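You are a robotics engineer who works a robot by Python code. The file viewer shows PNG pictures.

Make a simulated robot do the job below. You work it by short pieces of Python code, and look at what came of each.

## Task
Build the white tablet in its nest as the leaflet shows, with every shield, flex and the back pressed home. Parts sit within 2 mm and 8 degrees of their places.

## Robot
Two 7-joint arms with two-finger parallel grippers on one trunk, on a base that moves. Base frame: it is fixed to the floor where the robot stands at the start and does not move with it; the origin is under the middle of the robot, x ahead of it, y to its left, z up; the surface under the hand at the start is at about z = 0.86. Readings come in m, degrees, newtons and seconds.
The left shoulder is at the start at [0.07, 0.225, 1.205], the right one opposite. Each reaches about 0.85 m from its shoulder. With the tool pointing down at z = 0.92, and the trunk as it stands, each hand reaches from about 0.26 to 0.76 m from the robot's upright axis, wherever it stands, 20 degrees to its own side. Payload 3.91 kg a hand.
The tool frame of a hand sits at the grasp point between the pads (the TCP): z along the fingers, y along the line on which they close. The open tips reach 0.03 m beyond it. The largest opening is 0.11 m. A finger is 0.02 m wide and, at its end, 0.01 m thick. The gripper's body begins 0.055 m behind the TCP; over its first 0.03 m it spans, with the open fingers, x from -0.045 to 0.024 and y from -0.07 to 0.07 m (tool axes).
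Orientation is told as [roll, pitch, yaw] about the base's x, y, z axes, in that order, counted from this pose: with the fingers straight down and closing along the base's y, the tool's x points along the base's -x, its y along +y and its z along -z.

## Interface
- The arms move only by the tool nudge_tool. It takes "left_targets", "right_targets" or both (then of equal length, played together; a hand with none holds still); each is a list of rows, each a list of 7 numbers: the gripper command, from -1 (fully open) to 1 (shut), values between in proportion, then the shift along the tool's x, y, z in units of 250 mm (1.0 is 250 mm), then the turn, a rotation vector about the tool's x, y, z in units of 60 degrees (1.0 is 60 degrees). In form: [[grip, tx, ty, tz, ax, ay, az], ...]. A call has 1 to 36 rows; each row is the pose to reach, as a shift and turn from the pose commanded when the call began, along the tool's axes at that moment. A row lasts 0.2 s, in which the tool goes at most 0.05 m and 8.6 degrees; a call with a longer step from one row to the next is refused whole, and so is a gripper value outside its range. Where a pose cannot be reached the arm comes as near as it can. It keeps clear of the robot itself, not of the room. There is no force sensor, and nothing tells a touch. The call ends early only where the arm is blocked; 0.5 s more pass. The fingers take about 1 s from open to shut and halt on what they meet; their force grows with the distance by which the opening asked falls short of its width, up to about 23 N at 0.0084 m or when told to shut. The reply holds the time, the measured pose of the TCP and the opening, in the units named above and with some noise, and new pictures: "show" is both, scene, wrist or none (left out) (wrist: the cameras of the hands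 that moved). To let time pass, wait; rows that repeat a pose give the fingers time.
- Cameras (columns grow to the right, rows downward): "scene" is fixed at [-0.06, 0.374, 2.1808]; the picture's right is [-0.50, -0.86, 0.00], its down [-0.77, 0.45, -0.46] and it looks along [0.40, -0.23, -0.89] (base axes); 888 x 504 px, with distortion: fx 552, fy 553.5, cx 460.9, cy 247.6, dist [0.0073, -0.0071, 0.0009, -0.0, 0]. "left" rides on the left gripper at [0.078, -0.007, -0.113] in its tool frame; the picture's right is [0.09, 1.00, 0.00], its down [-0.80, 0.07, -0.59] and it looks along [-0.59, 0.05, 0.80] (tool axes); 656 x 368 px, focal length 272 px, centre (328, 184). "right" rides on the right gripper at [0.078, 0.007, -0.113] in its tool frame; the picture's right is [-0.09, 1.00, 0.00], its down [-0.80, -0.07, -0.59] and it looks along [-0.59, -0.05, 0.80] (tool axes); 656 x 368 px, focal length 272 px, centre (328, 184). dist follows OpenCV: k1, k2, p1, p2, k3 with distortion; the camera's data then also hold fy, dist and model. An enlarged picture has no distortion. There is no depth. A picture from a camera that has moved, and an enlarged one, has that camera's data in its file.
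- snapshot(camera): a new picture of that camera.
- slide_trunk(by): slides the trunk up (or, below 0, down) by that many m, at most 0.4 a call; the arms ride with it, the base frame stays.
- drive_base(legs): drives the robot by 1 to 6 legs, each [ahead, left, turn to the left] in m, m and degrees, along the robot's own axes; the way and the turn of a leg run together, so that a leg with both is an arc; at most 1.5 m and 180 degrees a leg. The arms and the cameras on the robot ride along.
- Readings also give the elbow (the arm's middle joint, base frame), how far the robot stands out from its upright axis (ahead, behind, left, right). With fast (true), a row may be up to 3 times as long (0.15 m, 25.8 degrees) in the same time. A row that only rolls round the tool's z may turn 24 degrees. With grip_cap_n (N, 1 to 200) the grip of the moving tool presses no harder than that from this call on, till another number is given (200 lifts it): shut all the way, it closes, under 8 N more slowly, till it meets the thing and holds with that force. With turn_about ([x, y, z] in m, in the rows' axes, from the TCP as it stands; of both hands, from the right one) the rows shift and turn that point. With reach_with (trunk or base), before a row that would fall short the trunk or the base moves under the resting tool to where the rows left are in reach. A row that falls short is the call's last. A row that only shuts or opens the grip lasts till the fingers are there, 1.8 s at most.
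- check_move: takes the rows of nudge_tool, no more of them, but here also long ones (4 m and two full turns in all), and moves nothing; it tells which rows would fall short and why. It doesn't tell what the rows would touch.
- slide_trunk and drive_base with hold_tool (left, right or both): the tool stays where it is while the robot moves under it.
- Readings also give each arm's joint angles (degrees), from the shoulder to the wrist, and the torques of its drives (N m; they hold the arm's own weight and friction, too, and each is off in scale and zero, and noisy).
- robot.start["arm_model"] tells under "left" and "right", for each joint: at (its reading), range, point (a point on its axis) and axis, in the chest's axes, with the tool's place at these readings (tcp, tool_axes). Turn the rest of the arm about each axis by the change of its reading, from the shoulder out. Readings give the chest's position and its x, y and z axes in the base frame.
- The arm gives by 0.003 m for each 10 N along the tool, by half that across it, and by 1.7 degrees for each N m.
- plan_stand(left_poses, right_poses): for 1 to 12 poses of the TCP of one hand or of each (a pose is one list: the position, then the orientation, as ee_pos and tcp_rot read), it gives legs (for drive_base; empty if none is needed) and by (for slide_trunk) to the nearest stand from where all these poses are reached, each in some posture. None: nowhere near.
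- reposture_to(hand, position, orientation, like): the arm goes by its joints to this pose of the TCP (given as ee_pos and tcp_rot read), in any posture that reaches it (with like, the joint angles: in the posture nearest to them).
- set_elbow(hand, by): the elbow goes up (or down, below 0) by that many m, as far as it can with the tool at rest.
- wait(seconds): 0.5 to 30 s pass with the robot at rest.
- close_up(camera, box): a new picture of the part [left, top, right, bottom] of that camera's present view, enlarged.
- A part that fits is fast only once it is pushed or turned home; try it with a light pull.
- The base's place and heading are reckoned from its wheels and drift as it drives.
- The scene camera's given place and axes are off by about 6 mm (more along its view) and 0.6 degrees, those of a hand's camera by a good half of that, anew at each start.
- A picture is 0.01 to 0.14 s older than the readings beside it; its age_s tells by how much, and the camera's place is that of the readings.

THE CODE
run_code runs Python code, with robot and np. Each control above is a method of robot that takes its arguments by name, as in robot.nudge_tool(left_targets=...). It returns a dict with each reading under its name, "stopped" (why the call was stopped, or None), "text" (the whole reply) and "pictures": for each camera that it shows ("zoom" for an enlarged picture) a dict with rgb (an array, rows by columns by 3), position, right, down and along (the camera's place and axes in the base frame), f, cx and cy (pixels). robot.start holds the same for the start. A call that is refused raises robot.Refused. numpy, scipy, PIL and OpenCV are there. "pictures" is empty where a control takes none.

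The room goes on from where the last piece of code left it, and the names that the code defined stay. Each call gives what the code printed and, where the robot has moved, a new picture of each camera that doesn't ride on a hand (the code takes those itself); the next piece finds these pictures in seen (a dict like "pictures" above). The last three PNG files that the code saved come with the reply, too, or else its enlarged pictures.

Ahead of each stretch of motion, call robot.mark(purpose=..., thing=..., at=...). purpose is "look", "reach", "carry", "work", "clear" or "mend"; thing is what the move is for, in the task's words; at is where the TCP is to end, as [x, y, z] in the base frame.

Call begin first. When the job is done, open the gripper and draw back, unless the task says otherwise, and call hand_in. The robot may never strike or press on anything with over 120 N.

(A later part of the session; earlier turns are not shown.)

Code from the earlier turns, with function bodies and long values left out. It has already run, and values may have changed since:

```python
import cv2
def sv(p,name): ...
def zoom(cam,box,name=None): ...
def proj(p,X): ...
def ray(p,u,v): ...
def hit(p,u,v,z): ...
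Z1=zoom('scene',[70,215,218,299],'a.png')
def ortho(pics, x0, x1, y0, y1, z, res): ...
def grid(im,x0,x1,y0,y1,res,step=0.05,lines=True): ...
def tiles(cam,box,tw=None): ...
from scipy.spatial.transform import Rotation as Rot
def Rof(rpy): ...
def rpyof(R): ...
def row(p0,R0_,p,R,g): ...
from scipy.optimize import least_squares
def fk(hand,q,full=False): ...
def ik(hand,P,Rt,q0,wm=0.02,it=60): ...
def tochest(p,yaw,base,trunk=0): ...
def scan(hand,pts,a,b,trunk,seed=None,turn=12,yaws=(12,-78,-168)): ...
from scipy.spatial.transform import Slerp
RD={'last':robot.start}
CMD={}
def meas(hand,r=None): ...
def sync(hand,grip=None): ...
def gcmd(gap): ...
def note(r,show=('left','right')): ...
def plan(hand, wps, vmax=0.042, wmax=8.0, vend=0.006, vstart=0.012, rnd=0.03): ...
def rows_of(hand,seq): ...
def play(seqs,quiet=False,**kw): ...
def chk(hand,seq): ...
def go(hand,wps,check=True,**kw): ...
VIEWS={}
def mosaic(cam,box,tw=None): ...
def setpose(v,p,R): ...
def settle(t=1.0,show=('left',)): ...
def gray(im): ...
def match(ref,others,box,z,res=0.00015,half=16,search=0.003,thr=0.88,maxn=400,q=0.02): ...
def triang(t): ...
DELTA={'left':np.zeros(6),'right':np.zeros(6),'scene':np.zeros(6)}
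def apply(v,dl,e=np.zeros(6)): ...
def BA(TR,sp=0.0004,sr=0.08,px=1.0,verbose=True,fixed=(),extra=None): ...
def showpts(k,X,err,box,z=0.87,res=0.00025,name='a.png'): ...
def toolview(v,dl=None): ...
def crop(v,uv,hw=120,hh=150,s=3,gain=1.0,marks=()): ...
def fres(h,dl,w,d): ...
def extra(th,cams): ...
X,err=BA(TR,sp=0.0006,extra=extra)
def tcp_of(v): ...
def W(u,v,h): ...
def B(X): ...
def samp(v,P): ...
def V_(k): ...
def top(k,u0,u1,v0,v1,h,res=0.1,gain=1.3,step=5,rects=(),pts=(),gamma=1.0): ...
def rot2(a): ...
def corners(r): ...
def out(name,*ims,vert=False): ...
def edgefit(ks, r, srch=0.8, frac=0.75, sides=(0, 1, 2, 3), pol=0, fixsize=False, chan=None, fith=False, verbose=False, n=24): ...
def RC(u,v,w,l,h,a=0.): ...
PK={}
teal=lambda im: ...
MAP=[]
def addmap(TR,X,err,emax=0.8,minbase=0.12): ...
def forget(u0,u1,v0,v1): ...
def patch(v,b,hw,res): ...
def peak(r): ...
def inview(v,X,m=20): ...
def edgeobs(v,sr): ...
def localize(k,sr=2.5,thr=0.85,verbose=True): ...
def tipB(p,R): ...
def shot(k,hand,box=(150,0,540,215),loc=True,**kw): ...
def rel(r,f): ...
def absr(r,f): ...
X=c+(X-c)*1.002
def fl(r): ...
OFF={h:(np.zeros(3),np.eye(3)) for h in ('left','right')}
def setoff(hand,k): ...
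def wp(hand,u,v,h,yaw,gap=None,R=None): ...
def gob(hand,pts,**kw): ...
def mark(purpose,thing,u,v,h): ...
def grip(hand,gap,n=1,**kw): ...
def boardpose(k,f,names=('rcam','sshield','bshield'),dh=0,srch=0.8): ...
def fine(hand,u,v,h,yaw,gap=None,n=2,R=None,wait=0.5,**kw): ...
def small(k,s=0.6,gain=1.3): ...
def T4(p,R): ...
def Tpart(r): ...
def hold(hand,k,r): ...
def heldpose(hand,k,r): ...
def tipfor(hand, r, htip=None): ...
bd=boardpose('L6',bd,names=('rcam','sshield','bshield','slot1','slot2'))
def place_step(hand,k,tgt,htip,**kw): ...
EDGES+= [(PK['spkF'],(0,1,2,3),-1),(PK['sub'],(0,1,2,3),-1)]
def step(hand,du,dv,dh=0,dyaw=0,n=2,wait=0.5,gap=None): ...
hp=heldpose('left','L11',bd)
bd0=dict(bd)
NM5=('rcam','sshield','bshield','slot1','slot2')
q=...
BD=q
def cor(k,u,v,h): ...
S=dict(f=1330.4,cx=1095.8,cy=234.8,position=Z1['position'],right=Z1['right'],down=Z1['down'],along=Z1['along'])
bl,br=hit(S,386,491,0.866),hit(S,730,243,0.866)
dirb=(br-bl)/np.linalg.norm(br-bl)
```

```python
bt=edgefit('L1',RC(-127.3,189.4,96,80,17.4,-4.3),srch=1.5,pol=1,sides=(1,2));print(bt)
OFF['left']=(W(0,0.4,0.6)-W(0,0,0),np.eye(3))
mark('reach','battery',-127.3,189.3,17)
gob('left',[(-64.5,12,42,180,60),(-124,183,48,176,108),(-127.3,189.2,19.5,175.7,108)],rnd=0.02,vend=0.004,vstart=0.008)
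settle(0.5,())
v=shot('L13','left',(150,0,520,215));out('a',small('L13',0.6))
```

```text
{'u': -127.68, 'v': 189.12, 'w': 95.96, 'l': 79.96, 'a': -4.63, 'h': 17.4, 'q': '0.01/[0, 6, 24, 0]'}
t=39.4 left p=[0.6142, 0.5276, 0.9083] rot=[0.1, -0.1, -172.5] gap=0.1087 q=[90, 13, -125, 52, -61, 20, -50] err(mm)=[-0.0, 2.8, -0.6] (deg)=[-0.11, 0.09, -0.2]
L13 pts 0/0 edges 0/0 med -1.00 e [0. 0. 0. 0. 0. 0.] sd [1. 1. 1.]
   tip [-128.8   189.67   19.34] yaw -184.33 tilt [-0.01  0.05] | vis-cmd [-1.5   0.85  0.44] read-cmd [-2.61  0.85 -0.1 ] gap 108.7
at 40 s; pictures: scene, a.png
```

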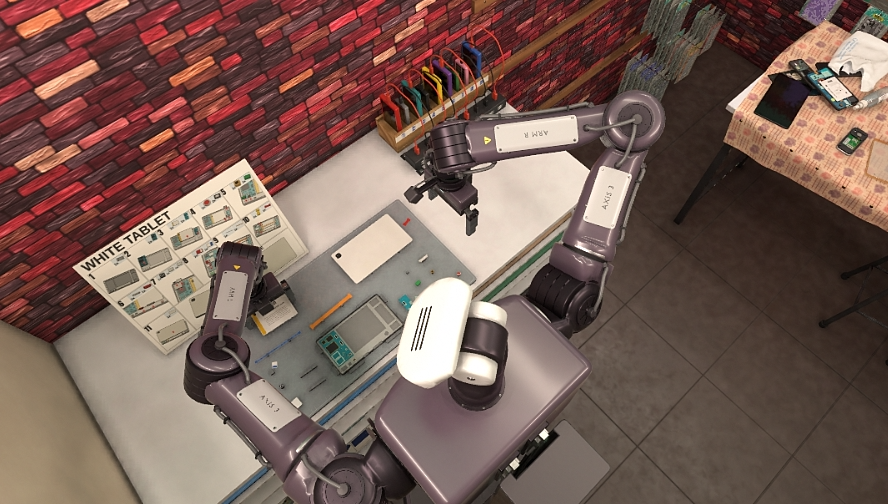

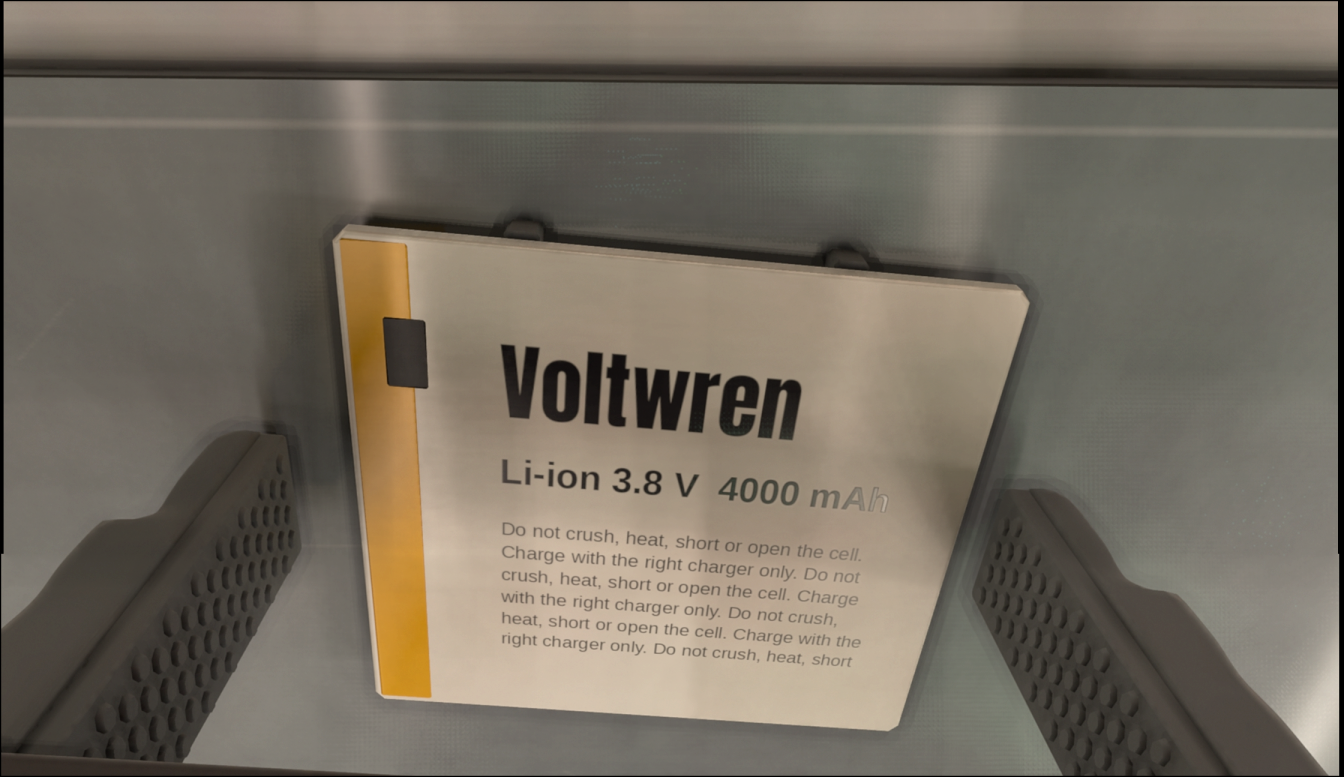

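```python
q=RC(-127.3,189.4,96,80,17.4,-4.5)
for i in range(3):
    q=edgefit('L13',dict(q,w=96,l=80),srch=2.0 if i==0 else 0.6,pol=1,frac=0.85);print(q)
    ch=B(VIEWS['L13']['position'])[2]-q['h'];q['h']=round(q['h']+ch*(q['w']/96-1),2)
bt=q
out('a',top('L13',-185,-70,140,240,bt['h'],0.1,step=10,rects=[bt]))
print(tipB(*VIEWS['L13']['tcp']))
```

```text
{'u': -126.55, 'v': 188.44, 'w': 96.19, 'l': 80.94, 'a': -4.59, 'h': 17.4, 'q': '0.01/[24, 24, 24, 24]'}
{'u': -126.56, 'v': 188.59, 'w': 95.99, 'l': 80.78, 'a': -4.59, 'h': 17.68, 'q': '0.01/[24, 24, 24, 24]'}
{'u': -126.56, 'v': 188.58, 'w': 96.0, 'l': 80.78, 'a': -4.58, 'h': 17.67, 'q': '0.01/[24, 24, 24, 24]'}
[-128.8024496   189.66987849   19.33718776]
at 40 s; pictures: a.png
```

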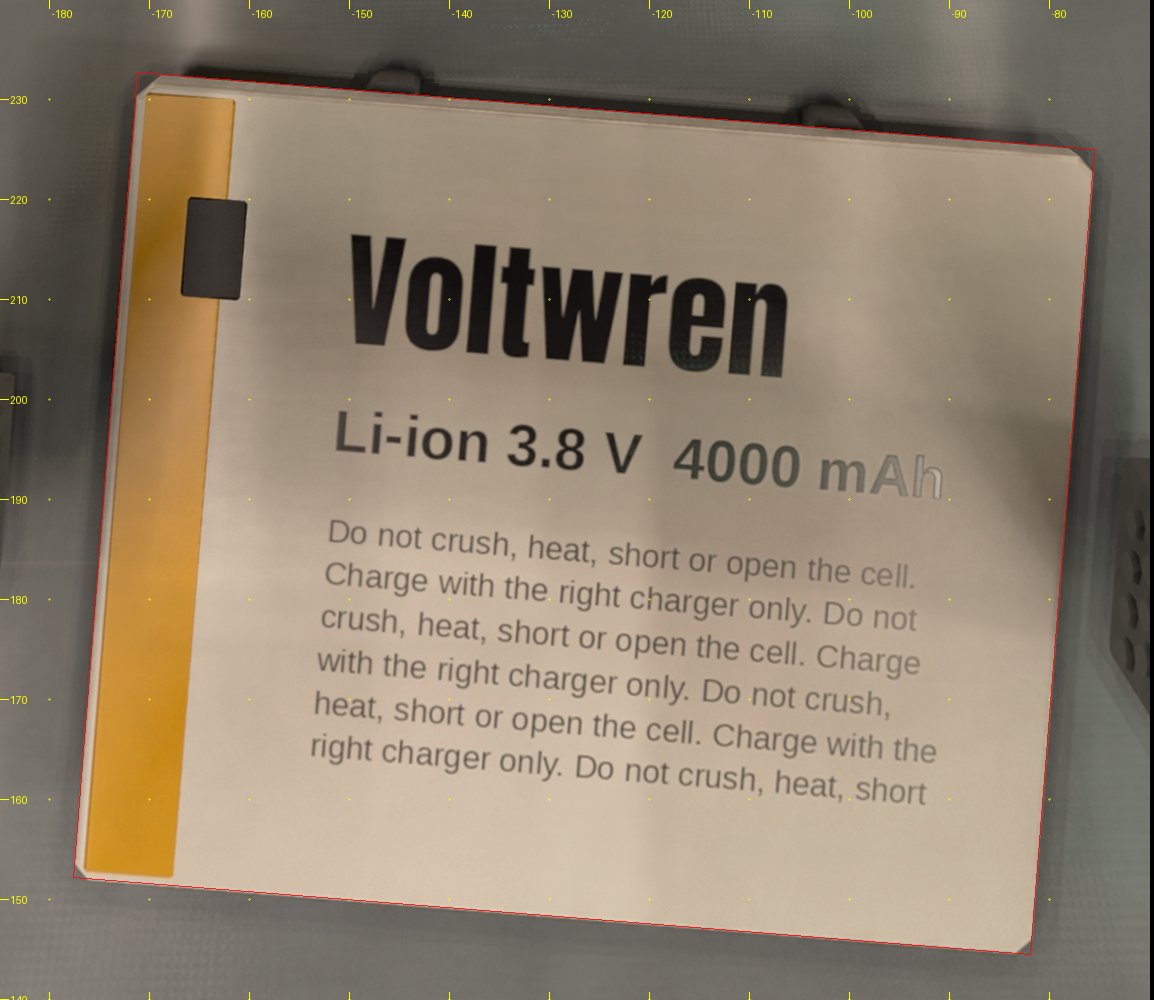

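```python
def approach_close(hand,u,v,h,yaw,gap1,gap2,n1=2,n2=3,wait=0.6,R=None):
    p,R,g1=wp(hand,u,v,h,yaw,gap1,R);c=CMD[hand];g2=gcmd(gap2/1000);sl=Slerp([0,1],Rot.from_matrix([c['R'],R]))
    seq=[(c['p']+(p-c['p'])*s,sl([s]).as_matrix()[0],c['g']+(g1-c['g'])*s) for s in np.linspace(0,1,n1+1)[1:]]
    seq+=[(p,R,g1+(g2-g1)*s) for s in np.linspace(0,1,n2+1)[1:]]
    play({hand:seq},quiet=True);return settle(wait,(hand,))
setoff('left','L13');OFF['left']=(OFF['left'][0]*[1,0.5,1],OFF['left'][1])
approach_close('left',-126.56,188.2,15.7,175.42,103,92.5)
v=shot('L14','left',(180,0,490,215));out('a',small('L14',0.5))
def fitsize(k,q,axis='w',srch=1.5,**kw):
    w0,l0=q['w'],q['l']
    for i in range(3):
        f=edgefit(k,dict(q,w=w0,l=l0),srch=srch if i==0 else 0.6,**kw);q=dict(f)
        if i<2: q['h']=round(q['h']+(B(V_(k)['position'])[2]-q['h'])*(f[axis]/(w0 if axis=='w' else l0)-1),2)
    return q
q=fitsize('L14',dict(bt,w=96,l=80.6),pol=1,frac=0.85,srch=2);print(q)
```

```text
t=42.5 left p=[0.6137, 0.5239, 0.9055] rot=[0.0, -0.2, -172.5] gap=0.0957 q=[89, 12, -125, 52, -61, 20, -50] err(mm)=[0.4, 0.8, 0.2] (deg)=[-0.01, 0.15, 0.05]
L14 pts 0/0 edges 0/0 med -1.00 e [0. 0. 0. 0. 0. 0.] sd [1. 1. 1.]
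   tip [-127.9   189.45   14.49] yaw -184.38 tilt [-0.01 -0.28] | vis-cmd [-2.02  2.07 -0.77] read-cmd [-0.69  0.6   0.24] gap 95.7
{'u': -127.91, 'v': 189.31, 'w': 96.0, 'l': 80.89, 'a': -4.34, 'h': 16.98, 'q': '0.01/[24, 24, 24, 21]'}
at 42 s; pictures: scene, a.png
```

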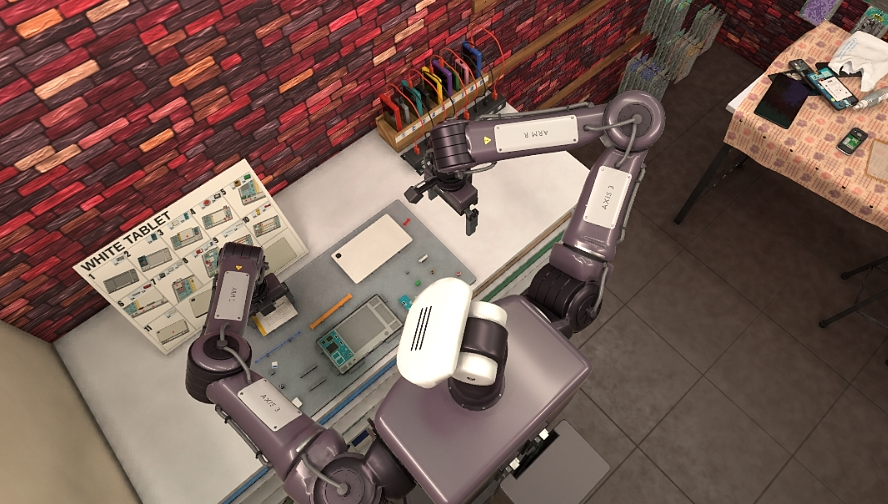

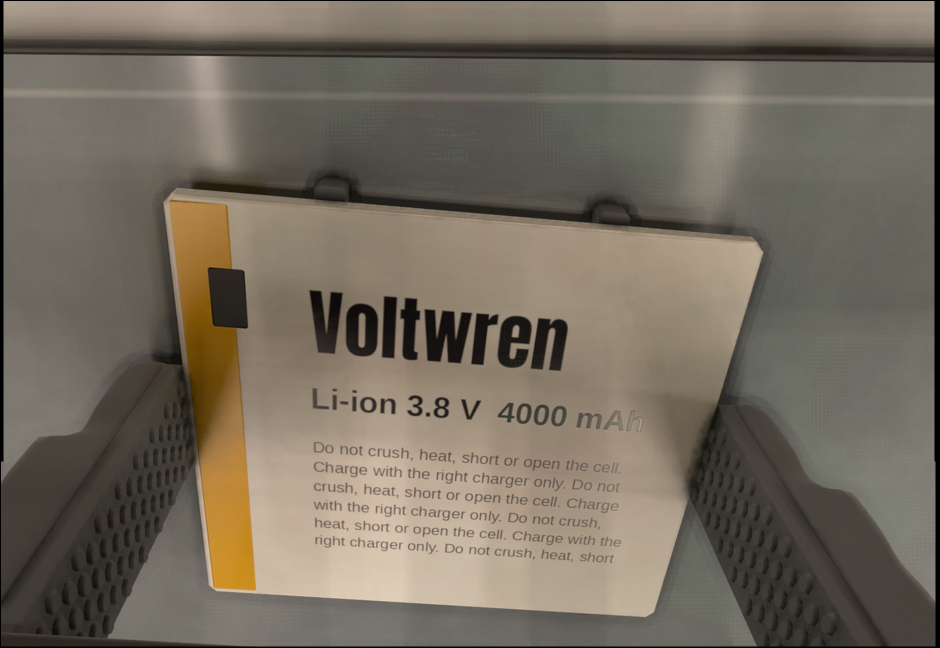

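```python
bt=dict(q,v=q['v']-0.44*np.cos(np.radians(4.3)),u=q['u']-0.03,l=80);hold('left','L14',bt)
EDGES[:]=[e for e in EDGES if e[0] is not PK['batt']]
forget(-40,58,-31,50)
OFF['left']=(W(-0.3,0.4,0.6)-W(0,0,0),np.eye(3))
tgt=dict(PK['batt'],h=13.6,a=-0.14)
u,v_,h,R=tipfor('left',tgt,15.5)
mark('carry','battery',u,v_,13)
gob('left',[(-126.5,188,38,175.6),(u-2,v_+4,36,0,None,R),(u,v_,15.5,0,None,R)],rnd=0.015,vend=0.003,vstart=0.005,vmax=0.035)
settle(0.6,())
v=shot('L15','left',(120,0,560,215));out('a',small('L15',0.55))
hp=heldpose('left','L15',bt);print(hp);print(edgefit('L15',hp,pol=1,sides=(1,3,0),frac=0.85))
```

```text
in tool [-5.900e-01  1.000e-02  2.751e+01]
t=45.5 left p=[0.4683, 0.3534, 0.9051] rot=[0.2, -0.4, -168.0] gap=0.0957 q=[90, 13, -116, 93, -64, -1, -11] err(mm)=[0.7, -0.1, 0.2] (deg)=[-0.23, 0.07, 0.19]
L15 pts 63/70 edges 27/30 med 0.34 e [ 0.47 -0.12  1.64  0.05  0.07  0.01] sd [0.04 0.06 0.04]
   tip [10.15 11.04 15.24] yaw -179.93 tilt [ 0.13 -0.47] | vis-cmd [0.36 1.47 0.34] read-cmd [0.27 0.64 0.2 ] gap 95.7
{'u': 10.15, 'v': 10.47, 'w': 96.0, 'l': 80.0, 'a': 0.11, 'h': 17.74, 'q': '0.01/[24, 24, 24, 21]', 'tilt': [-0.14, 0.19]}
{'u': 10.04, 'v': 10.4, 'w': 95.63, 'l': 80.01, 'a': 0.01, 'h': 17.74, 'q': '0.02/[24, 17, 0, 21]', 'tilt': [-0.14, 0.19]}
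at 46 s; pictures: scene, a.png
```

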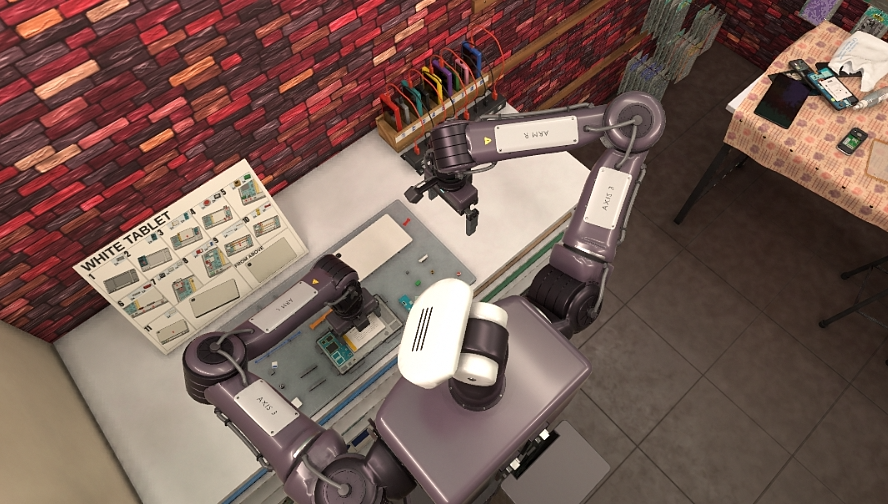

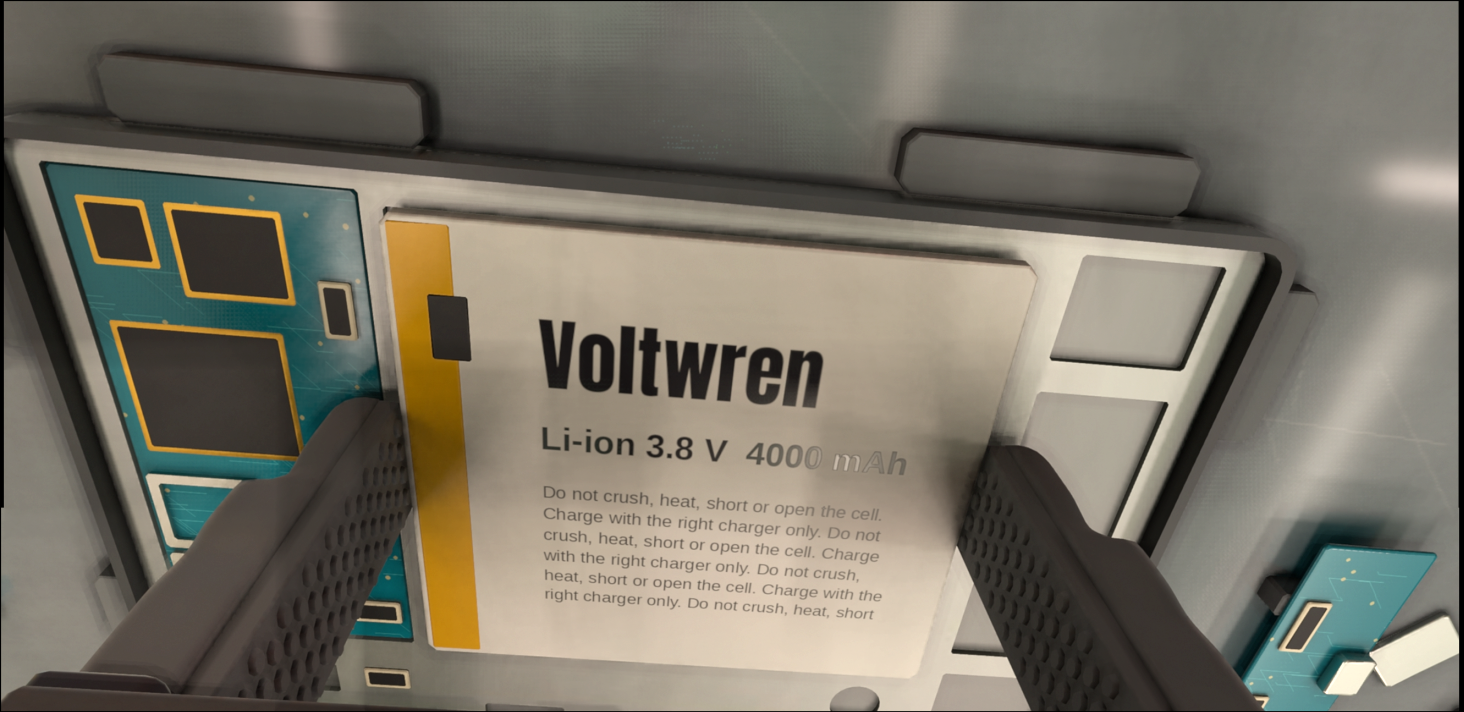

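```python
place_step('left','L15',tgt,12.9,n=3)
v=shot('L16','left',(120,0,560,215));out('a',small('L16',0.4))
hp=heldpose('left','L16',bt);print(hp)
```

```text
t=47.3 left p=[0.4658, 0.3535, 0.9033] rot=[0.0, -0.4, -168.3] gap=0.0957 q=[90, 13, -116, 93, -64, -1, -12] err(mm)=[-0.7, -0.5, 0.7] (deg)=[-0.04, 0.11, 0.13]
t=47.8 left p=[0.4658, 0.3535, 0.9033] rot=[0.0, -0.4, -168.3] gap=0.0957 q=[90, 13, -116, 93, -64, -1, -12] err(mm)=[-0.7, -0.5, 0.7] (deg)=[-0.04, 0.11, 0.13]
L16 pts 62/71 edges 26/28 med 0.47 e [ 0.62 -0.99  0.52  0.    0.05 -0.03] sd [0.05 0.06 0.05]
   tip [ 9.43  8.86 12.9 ] yaw -180.38 tilt [-0.11 -0.48] | vis-cmd [0.5  0.28 0.34] read-cmd [ 0.38 -0.8   0.74] gap 95.7
{'u': 9.44, 'v': 8.3, 'w': 96.0, 'l': 80.0, 'a': -0.33, 'h': 15.39, 'q': '0.01/[24, 24, 24, 21]', 'tilt': [0.1, 0.2]}
at 48 s; pictures: scene, a.png
```

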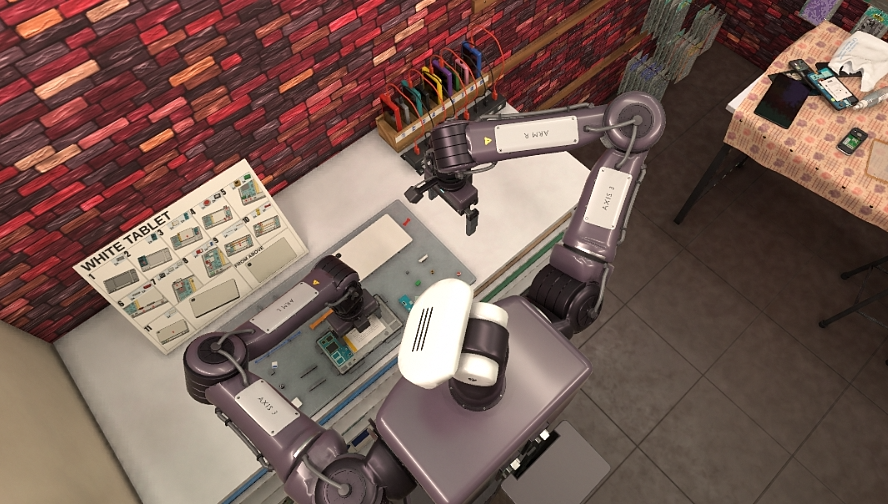

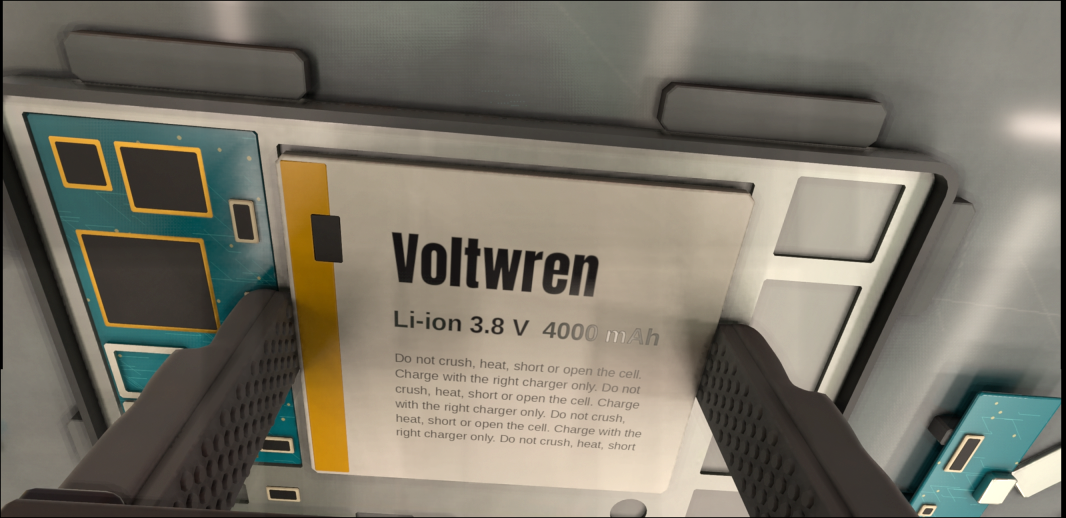

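```python
step('left',0,0.85,-0.6,0.1,n=3)
v=shot('L17','left',(120,0,560,215));out('a',small('L17',0.4))
hp=heldpose('left','L17',bt);print(hp)
```

```text
t=48.5 left p=[0.4661, 0.3538, 0.9032] rot=[0.0, -0.5, -168.2] gap=0.0957 q=[90, 13, -116, 92, -64, -1, -12] err(mm)=[-1.2, -0.4, 1.2] (deg)=[-0.06, 0.21, 0.13]
L17 pts 62/72 edges 23/26 med 0.47 e [ 0.49 -1.11  0.45  0.02  0.07 -0.02] sd [0.05 0.06 0.05]
   tip [ 9.27  9.12 12.73] yaw -180.22 tilt [-0.15 -0.57] | vis-cmd [ 0.36 -0.26  0.77] read-cmd [ 0.17 -1.2   1.24] gap 95.7
{'u': 9.28, 'v': 8.56, 'w': 96.0, 'l': 80.0, 'a': -0.18, 'h': 15.23, 'q': '0.01/[24, 24, 24, 21]', 'tilt': [0.14, 0.29]}
at 49 s; pictures: scene, a.png
```

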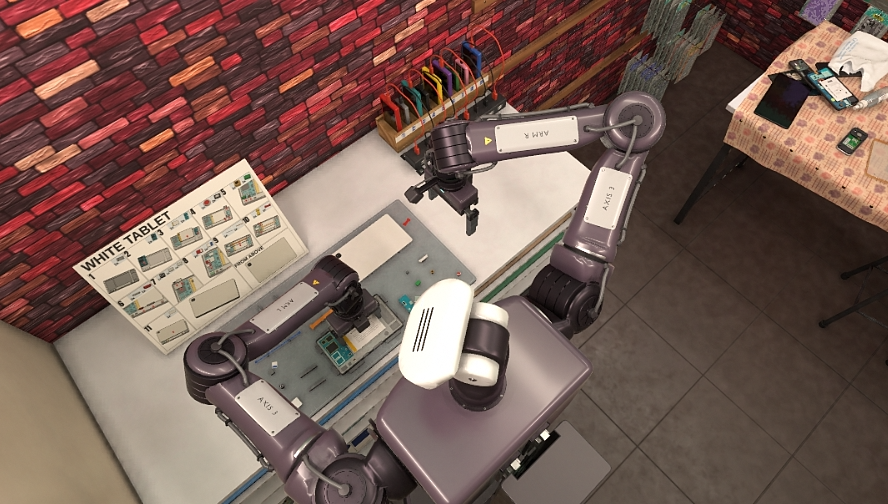

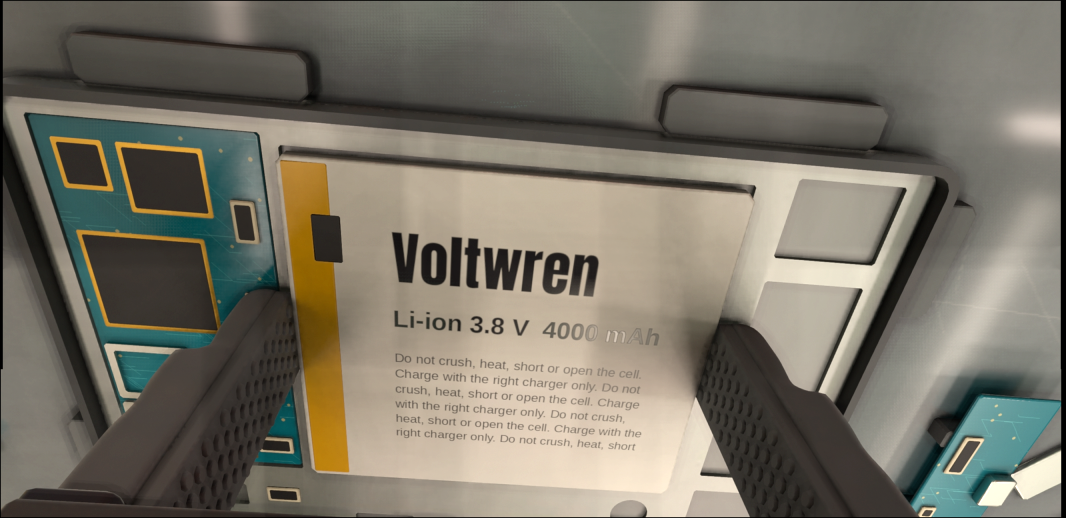

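```python
step('left',0.05,0.9,0,0,n=3)
v=shot('L18','left',(120,0,560,215));out('a',small('L18',0.3))
hp=heldpose('left','L18',bt);print(hp)
```

```text
t=50.8 left p=[0.4698, 0.3543, 0.9032] rot=[0.0, -0.2, -168.5] gap=0.0957 q=[90, 13, -116, 92, -64, -1, -12] err(mm)=[1.6, -0.1, 1.2] (deg)=[0.0, -0.09, -0.17]
L18 pts 53/62 edges 13/14 med 0.47 e [ 0.57 -0.8   0.93  0.05  0.05  0.06] sd [0.07 0.06 0.05]
   tip [ 9.39 12.1  12.77] yaw -180.47 tilt [-0.13 -0.44] | vis-cmd [0.42 1.75 0.81] read-cmd [0.36 1.43 1.24] gap 95.7
{'u': 9.4, 'v': 11.53, 'w': 96.0, 'l': 80.0, 'a': -0.43, 'h': 15.26, 'q': '0.01/[24, 24, 24, 21]', 'tilt': [0.11, 0.16]}
at 51 s; pictures: scene, a.png
```

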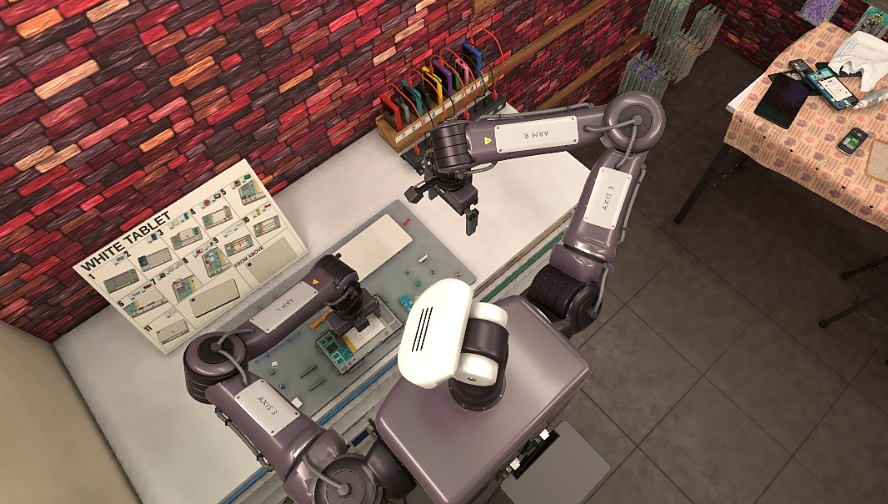

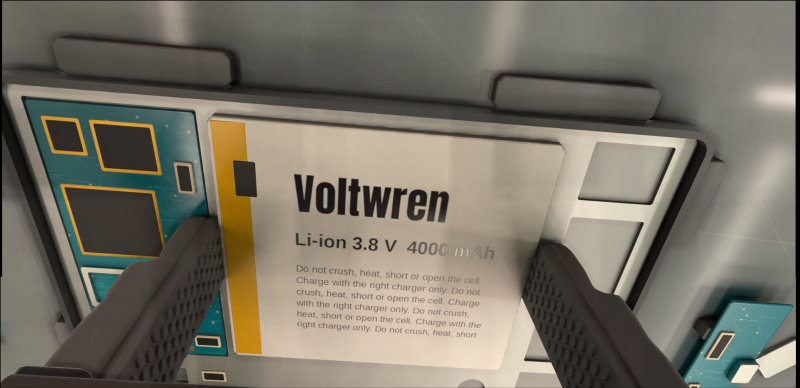

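```python
def step(hand,du,dv,dh=0,dyaw=0,n=2,wait=0.5,gap=None,holdn=0):
    c=CMD[hand];d=W(du,dv,dh)-W(0,0,0);g=c['g'] if gap is None else gcmd(gap/1000)
    seq=[(c['p']+d*s,Rot.from_euler('z',dyaw*s,degrees=True).as_matrix()@c['R'],c['g']+(g-c['g'])*s) for s in np.linspace(0,1,n+1)[1:]]
    t0=RD['last']['clock'];r=play({hand:seq+[seq[-1]]*holdn});print('extra time %.1f'%(r['clock']-t0-0.2*(n+holdn)))
    if wait: r=settle(wait,())
    return r
step('left',0.05,-1.1,1.2,0.1,n=3,holdn=4)
v=shot('L19','left',(120,0,560,215));out('a',small('L19',0.3))
hp=heldpose('left','L19',bt);print(hp);print(edgefit('L19',hp,pol=1,sides=(1,3,0),frac=0.85))
```

```text
t=52.7 left p=[0.4677, 0.3536, 0.9029] rot=[-0.2, -0.3, -168.1] gap=0.0957 q=[90, 13, -116, 92, -64, -1, -11] err(mm)=[0.5, -0.5, -0.3] (deg)=[0.18, 0.05, 0.13]
extra time 0.0
L19 pts 54/67 edges 2/7 med 0.53 e [ 0.11 -0.76  0.1  -0.    0.05 -0.01] sd [0.07 0.06 0.1 ]
   tip [ 9.86 10.72 13.17] yaw -180.12 tilt [-0.19 -0.4 ] | vis-cmd [0.87 1.45 0.01] read-cmd [ 0.6   0.52 -0.26] gap 95.7
{'u': 9.87, 'v': 10.15, 'w': 96.0, 'l': 80.0, 'a': -0.07, 'h': 15.66, 'q': '0.01/[24, 24, 24, 21]', 'tilt': [0.18, 0.12]}
{'u': 9.75, 'v': 10.11, 'w': 95.77, 'l': 80.0, 'a': 0.08, 'h': 15.66, 'q': '0.02/[24, 10, 0, 16]', 'tilt': [0.18, 0.12]}
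at 53 s; pictures: scene, a.png
```

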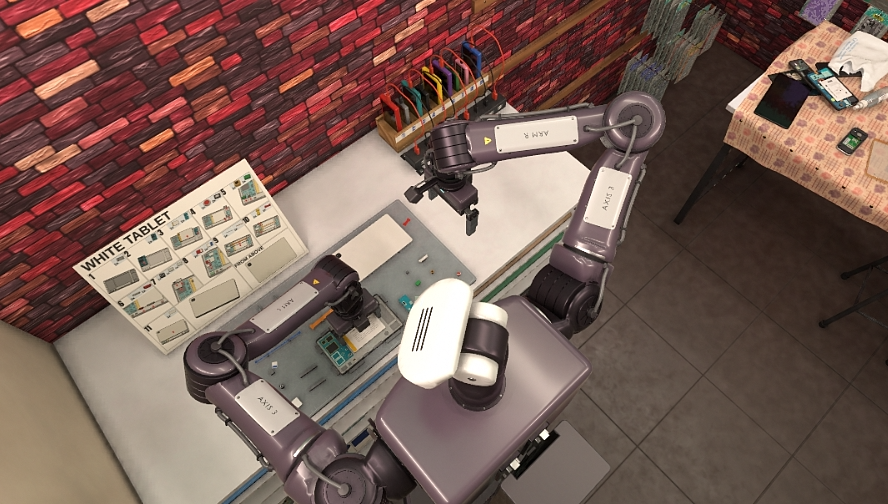

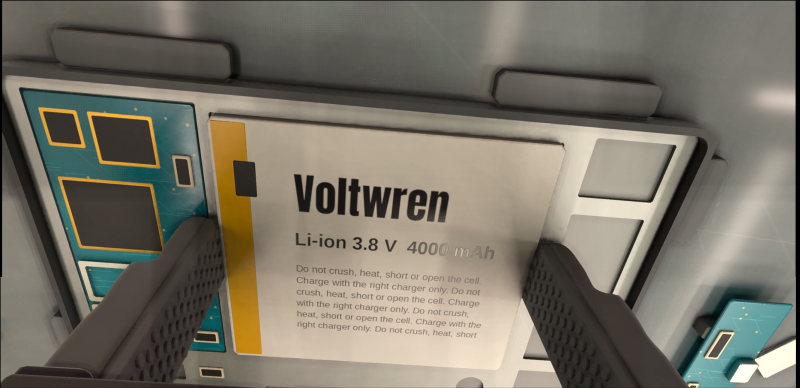

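```python
grip('left',102);settle(0.6,())
v=shot('L20','left',(120,0,560,215))
q=edgefit('L20',dict(hp,h=13.8,u=9.5,v=9.8),pol=1,sides=(1,3,0),frac=0.85);print(q)
out('a',top('L20',-50,70,-40,60,12.15,0.08,step=10,rects=[PK['batt']],gain=1.1))
```

```text
t=54.1 left p=[0.4672, 0.3539, 0.9026] rot=[-0.4, -0.4, -168.1] gap=0.1013 q=[90, 13, -116, 92, -64, -1, -11] err(mm)=[0.0, -0.2, -0.6] (deg)=[0.35, 0.19, 0.13]
L20 pts 57/68 edges 15/16 med 0.37 e [ 0.23 -0.26  0.43  0.06  0.08  0.04] sd [0.07 0.06 0.05]
   tip [ 9.19 10.33 12.78] yaw -180.13 tilt [-0.32 -0.41] | vis-cmd [ 0.27  1.06 -0.37] read-cmd [ 0.2   0.1  -0.56] gap 101.3
{'u': 9.41, 'v': 10.1, 'w': 95.62, 'l': 79.96, 'a': -0.1, 'h': 13.8, 'q': '0.04/[24, 9, 0, 21]', 'tilt': [0.18, 0.12]}
at 55 s; pictures: scene, a.png
```

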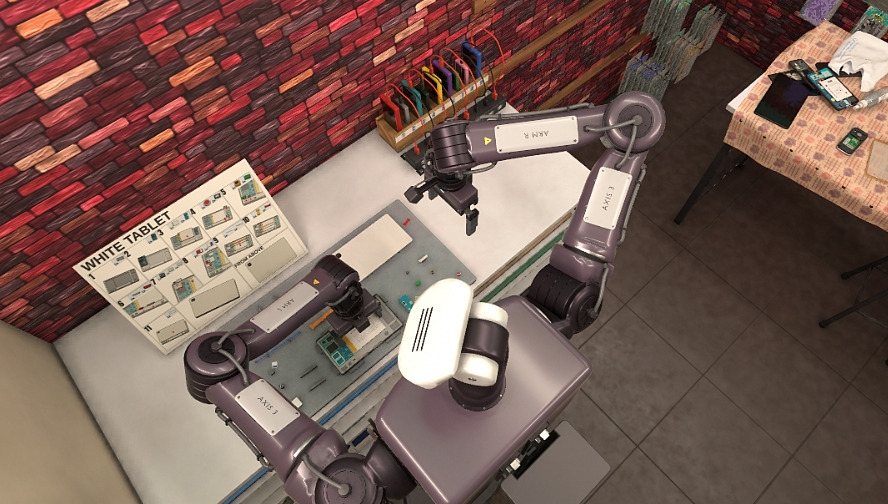

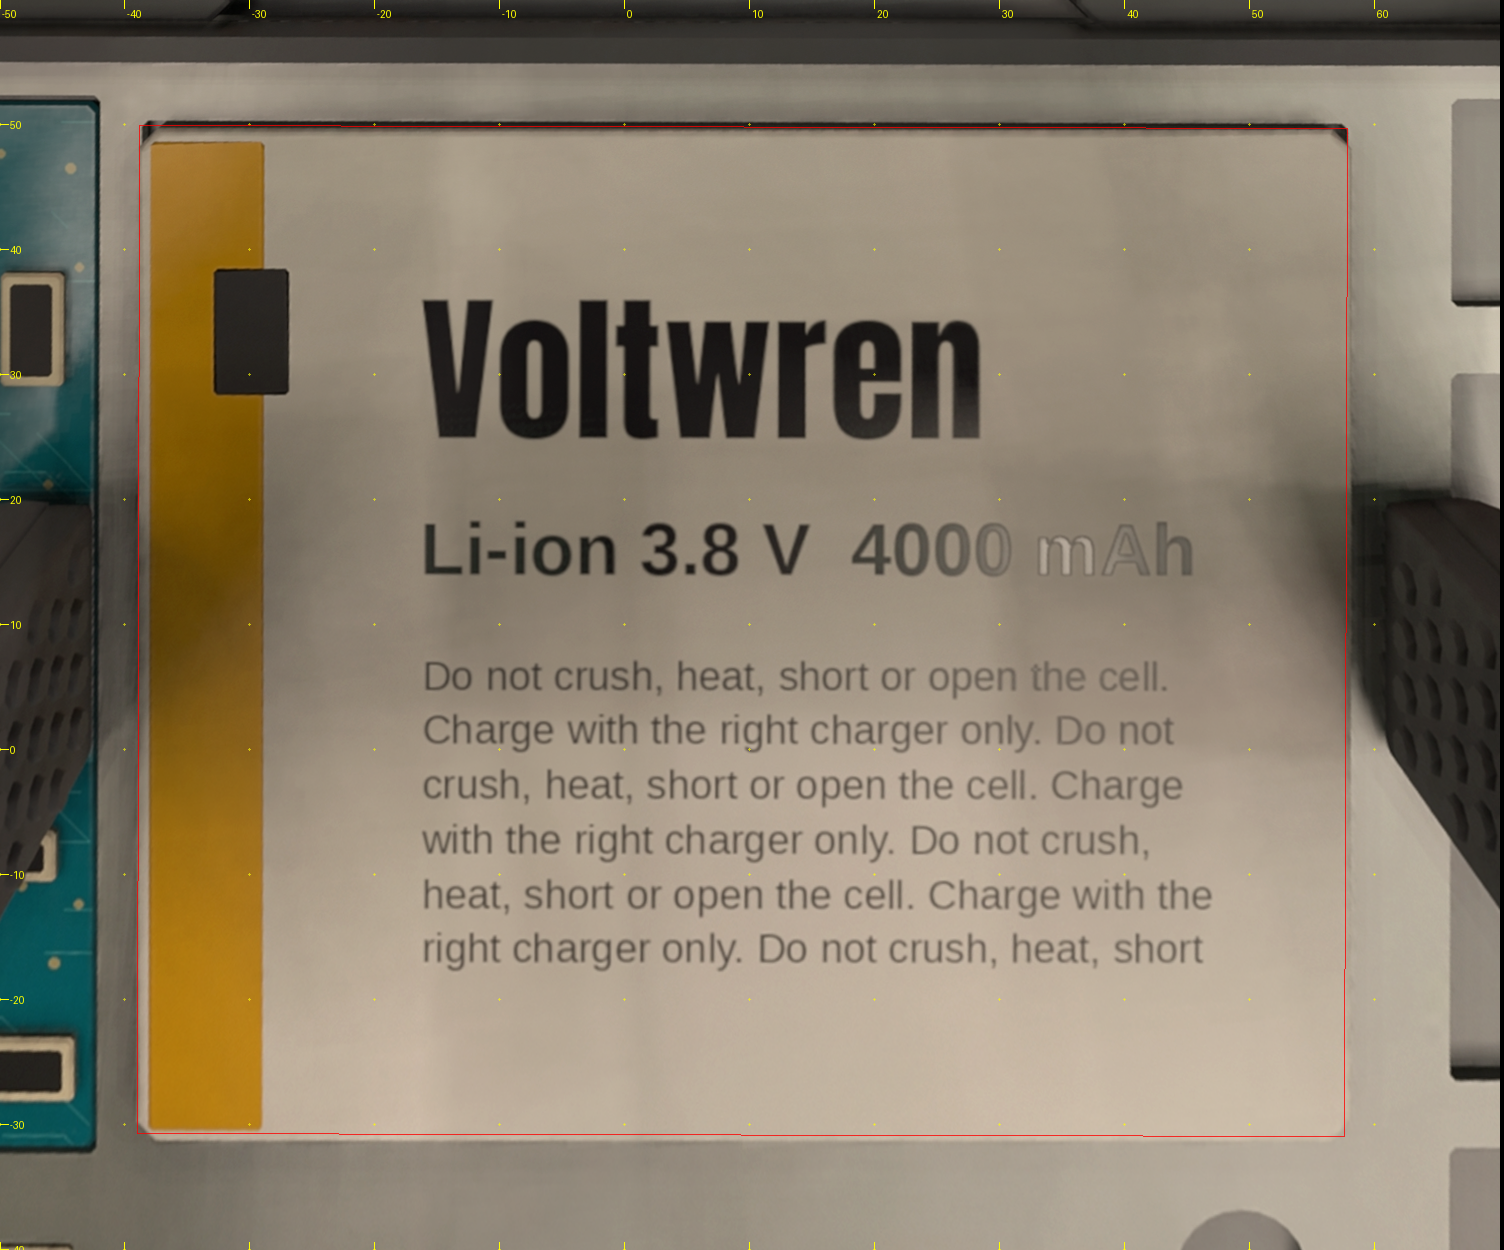

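```python
def texmodel(k,r,inset=1.5,res=0.1,maxn=250,q=0.03):
    gu=np.arange(-r['w']/2+inset,r['w']/2-inset,res);gv=np.arange(r['l']/2-inset,-r['l']/2+inset,-res);U,Vv=np.meshgrid(gu,gv)
    T=Tpart(r);P=np.stack([U,Vv,0*U],-1)/1000@T[:3,:3].T+T[:3,3];A=gray(samp(V_(k),P))
    m=np.zeros(A.shape,np.uint8);m[16:-16,16:-16]=1;c=cv2.goodFeaturesToTrack(A,maxn,q,15,mask=m,blockSize=9)[:,0].astype(int)
    return dict(res=res,pts=np.c_[gu[c[:,0]],gv[c[:,1]]],pat=[A[v-15:v+16,u-15:u+16] for u,v in c])
def pose6(k,M,r,sr=1.5):
    v=V_(k);x=np.r_[r['u'],r['v'],r['h'],0,0,r['a']];res=M['res']
    def P(x,q): return W(*(np.c_[q,np.zeros(len(q))]@Rot.from_euler('xyz',x[3:],degrees=True).as_matrix().T+x[:3]).T)
    for s in (sr,0.5):
        S=int(s/res);g=np.arange(-15-S,16+S)*res;U,Vv=np.meshgrid(g,-g);ob=[]
        for q,T in zip(M['pts'],M['pat']):
            pk=peak(cv2.matchTemplate(gray(samp(v,P(x,q+np.c_[U.ravel(),Vv.ravel()]).reshape(U.shape+(3,)))),T,cv2.TM_CCOEFF_NORMED))
            if pk and pk[0]>0.88: ob.append(np.r_[q,proj(v,P(x,[q+[(pk[1]-S)*res,-(pk[2]-S)*res]]))[0]])
        ob=np.array(ob);s_=least_squares(lambda x:(proj(v,P(x,ob[:,:2]))-ob[:,2:]).ravel(),x,loss='cauchy',f_scale=0.7);x=s_.x
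    return fl(dict(r,u=x[0],v=x[1],h=x[2],a=x[5],tilt=x[3:5].round(2).tolist(),q='%d pts %.2f'%(len(ob),np.median(np.abs(s_.fun)))))
MB=texmodel('L14',bt)
for k in ('L15','L17','L19'): print(k,pose6(k,MB,heldpose('left',k,bt)))
print('L20',pose6('L20',MB,dict(bt,u=9.4,v=9.8,h=13.6,a=-0.1)))
keep=list(MAP);MAP[:]=[m for m in keep if 'L12' not in m['refs']]
EDGES.append((PK['board'],(0,1,2,3),1 and -1))
localize('L20',sr=0.8);MAP[:]=keep
print(pose6('L20',MB,dict(bt,u=9.4,v=9.8,h=13.6,a=-0.1)),boardpose('L20',BD,names=('rcam','sshield','cRed','bshield')),edgefit('L20',PK['batt'],sides=(2,),pol=-1,fixsize=True))
out('a',small('L20',0.55))
```

```text
Traceback (most recent call last):
  File "code50", line 18, in <module>
    for k in ('L15','L17','L19'): print(k,pose6(k,MB,heldpose('left',k,bt)))
                                          ~~~~~^^^^^^^^^^^^^^^^^^^^^^^^^^^^
  File "code50", line 15, in pose6
    ob=np.array(ob);s_=least_squares(lambda x:(proj(v,P(x,ob[:,:2]))-ob[:,2:]).ravel(),x,loss='cauchy',f_scale=0.7);x=s_.x
                       ~~~~~~~~~~~~~^^^^^^^^^^^^^^^^^^^^^^^^^^^^^^^^^^^^^^^^^^^^^^^^^^^^^^^^^^^^^^^^^^^^^^^^^^^^^^^
  File "code50", line 15, in <lambda>
    ob=np.array(ob);s_=least_squares(lambda x:(proj(v,P(x,ob[:,:2]))-ob[:,2:]).ravel(),x,loss='cauchy',f_scale=0.7);x=s_.x
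                                                          ~~^^^^^^
IndexError: too many indices for array: array is 1-dimensional, but 2 were indexed
at 55 s; pictures: none, as the robot has not moved
```

```python
def texmodel(k,r,inset=1.5,res=0.1,maxn=250,q=0.03):
    gu=np.arange(-r['w']/2+inset,r['w']/2-inset,res);gv=np.arange(r['l']/2-inset,-r['l']/2+inset,-res);U,Vv=np.meshgrid(gu,gv)
    Q=np.stack([U,Vv],-1)@rot2(r['a']).T+[r['u'],r['v']];A=gray(samp(V_(k),W(Q[...,0],Q[...,1],r['h'])))
    m=np.zeros(A.shape,np.uint8);m[16:-16,16:-16]=1;c=cv2.goodFeaturesToTrack(A,maxn,q,15,mask=m,blockSize=9)[:,0].astype(int)
    return dict(res=res,pts=np.c_[gu[c[:,0]],gv[c[:,1]]],pat=[A[v-15:v+16,u-15:u+16] for u,v in c])
MB=texmodel('L14',bt)
for k in ('L15','L17','L19'): print(k,pose6(k,MB,heldpose('left',k,bt)))
print('L20',pose6('L20',MB,dict(bt,u=9.4,v=9.8,h=13.6,a=-0.1)))
keep=list(MAP);MAP[:]=[m for m in keep if 'L12' not in m['refs']]
EDGES.append((PK['board'],(0,1,2,3),-1))
localize('L20',sr=0.8);MAP[:]=keep
print(pose6('L20',MB,dict(bt,u=9.4,v=9.8,h=13.6,a=-0.1)),boardpose('L20',BD,names=('rcam','sshield','cRed','bshield')),edgefit('L20',PK['batt'],sides=(2,),pol=-1,fixsize=True))
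out('a',small('L20',0.55))
```

```text
L15 {'u': 10.16, 'v': 10.47, 'w': 96.0, 'l': 80.0, 'a': 0.12, 'h': 17.72, 'q': '238 pts 0.03', 'tilt': [-0.19, -0.14]}
L17 {'u': 9.28, 'v': 8.56, 'w': 96.0, 'l': 80.0, 'a': -0.17, 'h': 15.21, 'q': '238 pts 0.03', 'tilt': [-0.29, 0.14]}
L19 {'u': 9.87, 'v': 10.15, 'w': 96.0, 'l': 80.0, 'a': -0.07, 'h': 15.64, 'q': '237 pts 0.03', 'tilt': [-0.12, 0.18]}
L20 {'u': 9.52, 'v': 9.97, 'w': 96.0, 'l': 80.0, 'a': -0.09, 'h': 13.66, 'q': '238 pts 0.03', 'tilt': [0.03, 0.02]}
L20 pts 10/14 edges 56/57 med 0.25 e [-0.25 -0.24  0.46 -0.02  0.04  0.05] sd [0.05 0.06 0.05]
   tip [ 9.11  9.87 12.81] yaw -180.11 tilt [-0.25 -0.39] | vis-cmd [ 0.15  0.6  -0.35] read-cmd [ 0.2   0.1  -0.56] gap 101.3
{'u': 9.44, 'v': 9.52, 'w': 96.0, 'l': 80.0, 'a': -0.07, 'h': 13.69, 'q': '238 pts 0.03', 'tilt': [0.05, -0.06]} {'u': -64.49, 'v': 9.28, 'w': 43.97, 'l': 83.97, 'a': -0.12, 'h': 11.59, 'q': '0.01/[24, 24, 24, 24]', 'scale': 1.0, 'res': 0.01} {'u': 9.42, 'v': 9.45, 'w': 96.55, 'l': 80.63, 'a': -0.14, 'h': 12.2, 'q': '0.00/[0, 0, 24, 0]'}
at 55 s; pictures: a.png
```

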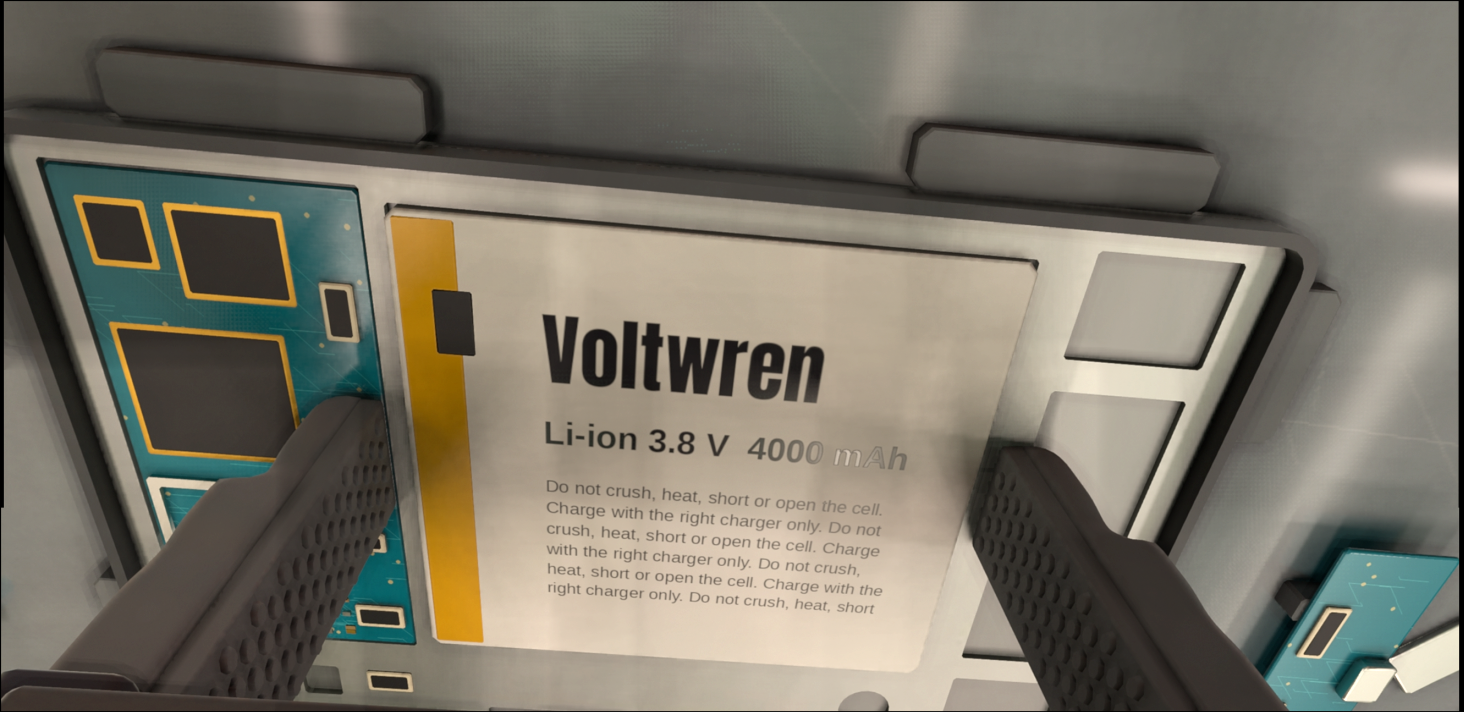

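```python
BT=pose6('L20',MB,dict(bt,u=9.44,v=9.52,h=13.69,a=-0.1))
for q_ in MB['pts'][:90]:
    a=absr(dict(u=q_[0],v=q_[1],a=0),BT);MAP.append(dict(b=np.array([a['u'],a['v'],BT['h']]),refs=['L20']))
# scene camera: rough shift, then matches with L1
v=VIEWS['S1'];DELTA['scene']=np.r_[v['Rg'].T@(W(6,11.5,0)-W(0,0,0)),0,0,0];setpose(v,*apply(v,DELTA['scene']))
ts=match('S1',['L1'],(0.32,0.66,0.25,0.66),0.875,res=0.0003,half=12,search=0.004,thr=0.8,q=0.01)
print(len(ts))
P3=[];UV=[]
for m in MAP+[dict(b=b,refs=['L1']) for b,e in zip(B(X),err) if e<0.8 and 7<b[2]<20]:
    if 'L1' not in m['refs']: continue
    pk=peak(cv2.matchTemplate(gray(patch(v,m['b'],12+12,0.3)),gray(patch(VIEWS['L1'],m['b'],12,0.3)),cv2.TM_CCOEFF_NORMED))
    if pk and pk[0]>0.8: P3.append(W(*m['b']));UV.append(proj(v,W(m['b'][0]+(pk[1]-12)*0.3,m['b'][1]-(pk[2]-12)*0.3,m['b'][2]))[0])
for nm in ('board','batt','spkF','sub'):
    q=edgefit('S1',PK[nm],srch=2,pol=-1);print(nm,q)
    for c0,c1 in zip(corners(PK[nm]),corners(q)):
        for _ in range(5): P3.append(W(*c0,12.15));UV.append(proj(v,W(*c1,12.15))[0])
P3=np.array(P3);UV=np.array(UV)
def f(d):
    w=dict(v);setpose(w,*apply(v,d));return np.r_[(proj(w,P3)-UV).ravel(),d[:3]/0.02,d[3:]/0.015]
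s_=least_squares(f,DELTA['scene'],loss='cauchy',f_scale=0.8,x_scale=1e-3);DELTA['scene']=s_.x;setpose(v,*apply(v,s_.x));print(len(P3),np.median(np.abs(s_.fun)),s_.x.round(4))
out('a',top('S1',0,320,-90,250,15.5,0.25,step=20))
out('b',top('S1',-330,-10,-90,250,9,0.25,step=20))
```

```text
68
board {'u': -63.56, 'v': 11.17, 'w': 44.65, 'l': 84.8, 'a': -0.62, 'h': 12.15, 'q': '0.02/[24, 24, 24, 0]'}
batt {'u': 9.43, 'v': 10.43, 'w': 96.55, 'l': 80.78, 'a': -0.61, 'h': 12.2, 'q': '0.02/[24, 0, 24, 0]'}
spkF {'u': 75.56, 'v': 43.84, 'w': 22.92, 'l': 16.73, 'a': -0.58, 'h': 12.15, 'q': '0.01/[24, 24, 24, 24]'}
sub {'u': 75.42, 'v': 1.76, 'w': 22.37, 'l': 56.79, 'a': -0.53, 'h': 12.15, 'q': '0.02/[24, 24, 24, 0]'}
123 0.6917301985454287 [ 0.005  -0.0657  0.0033 -0.0371 -0.004  -0.003 ]
at 55 s; pictures: a.png, b.png
```

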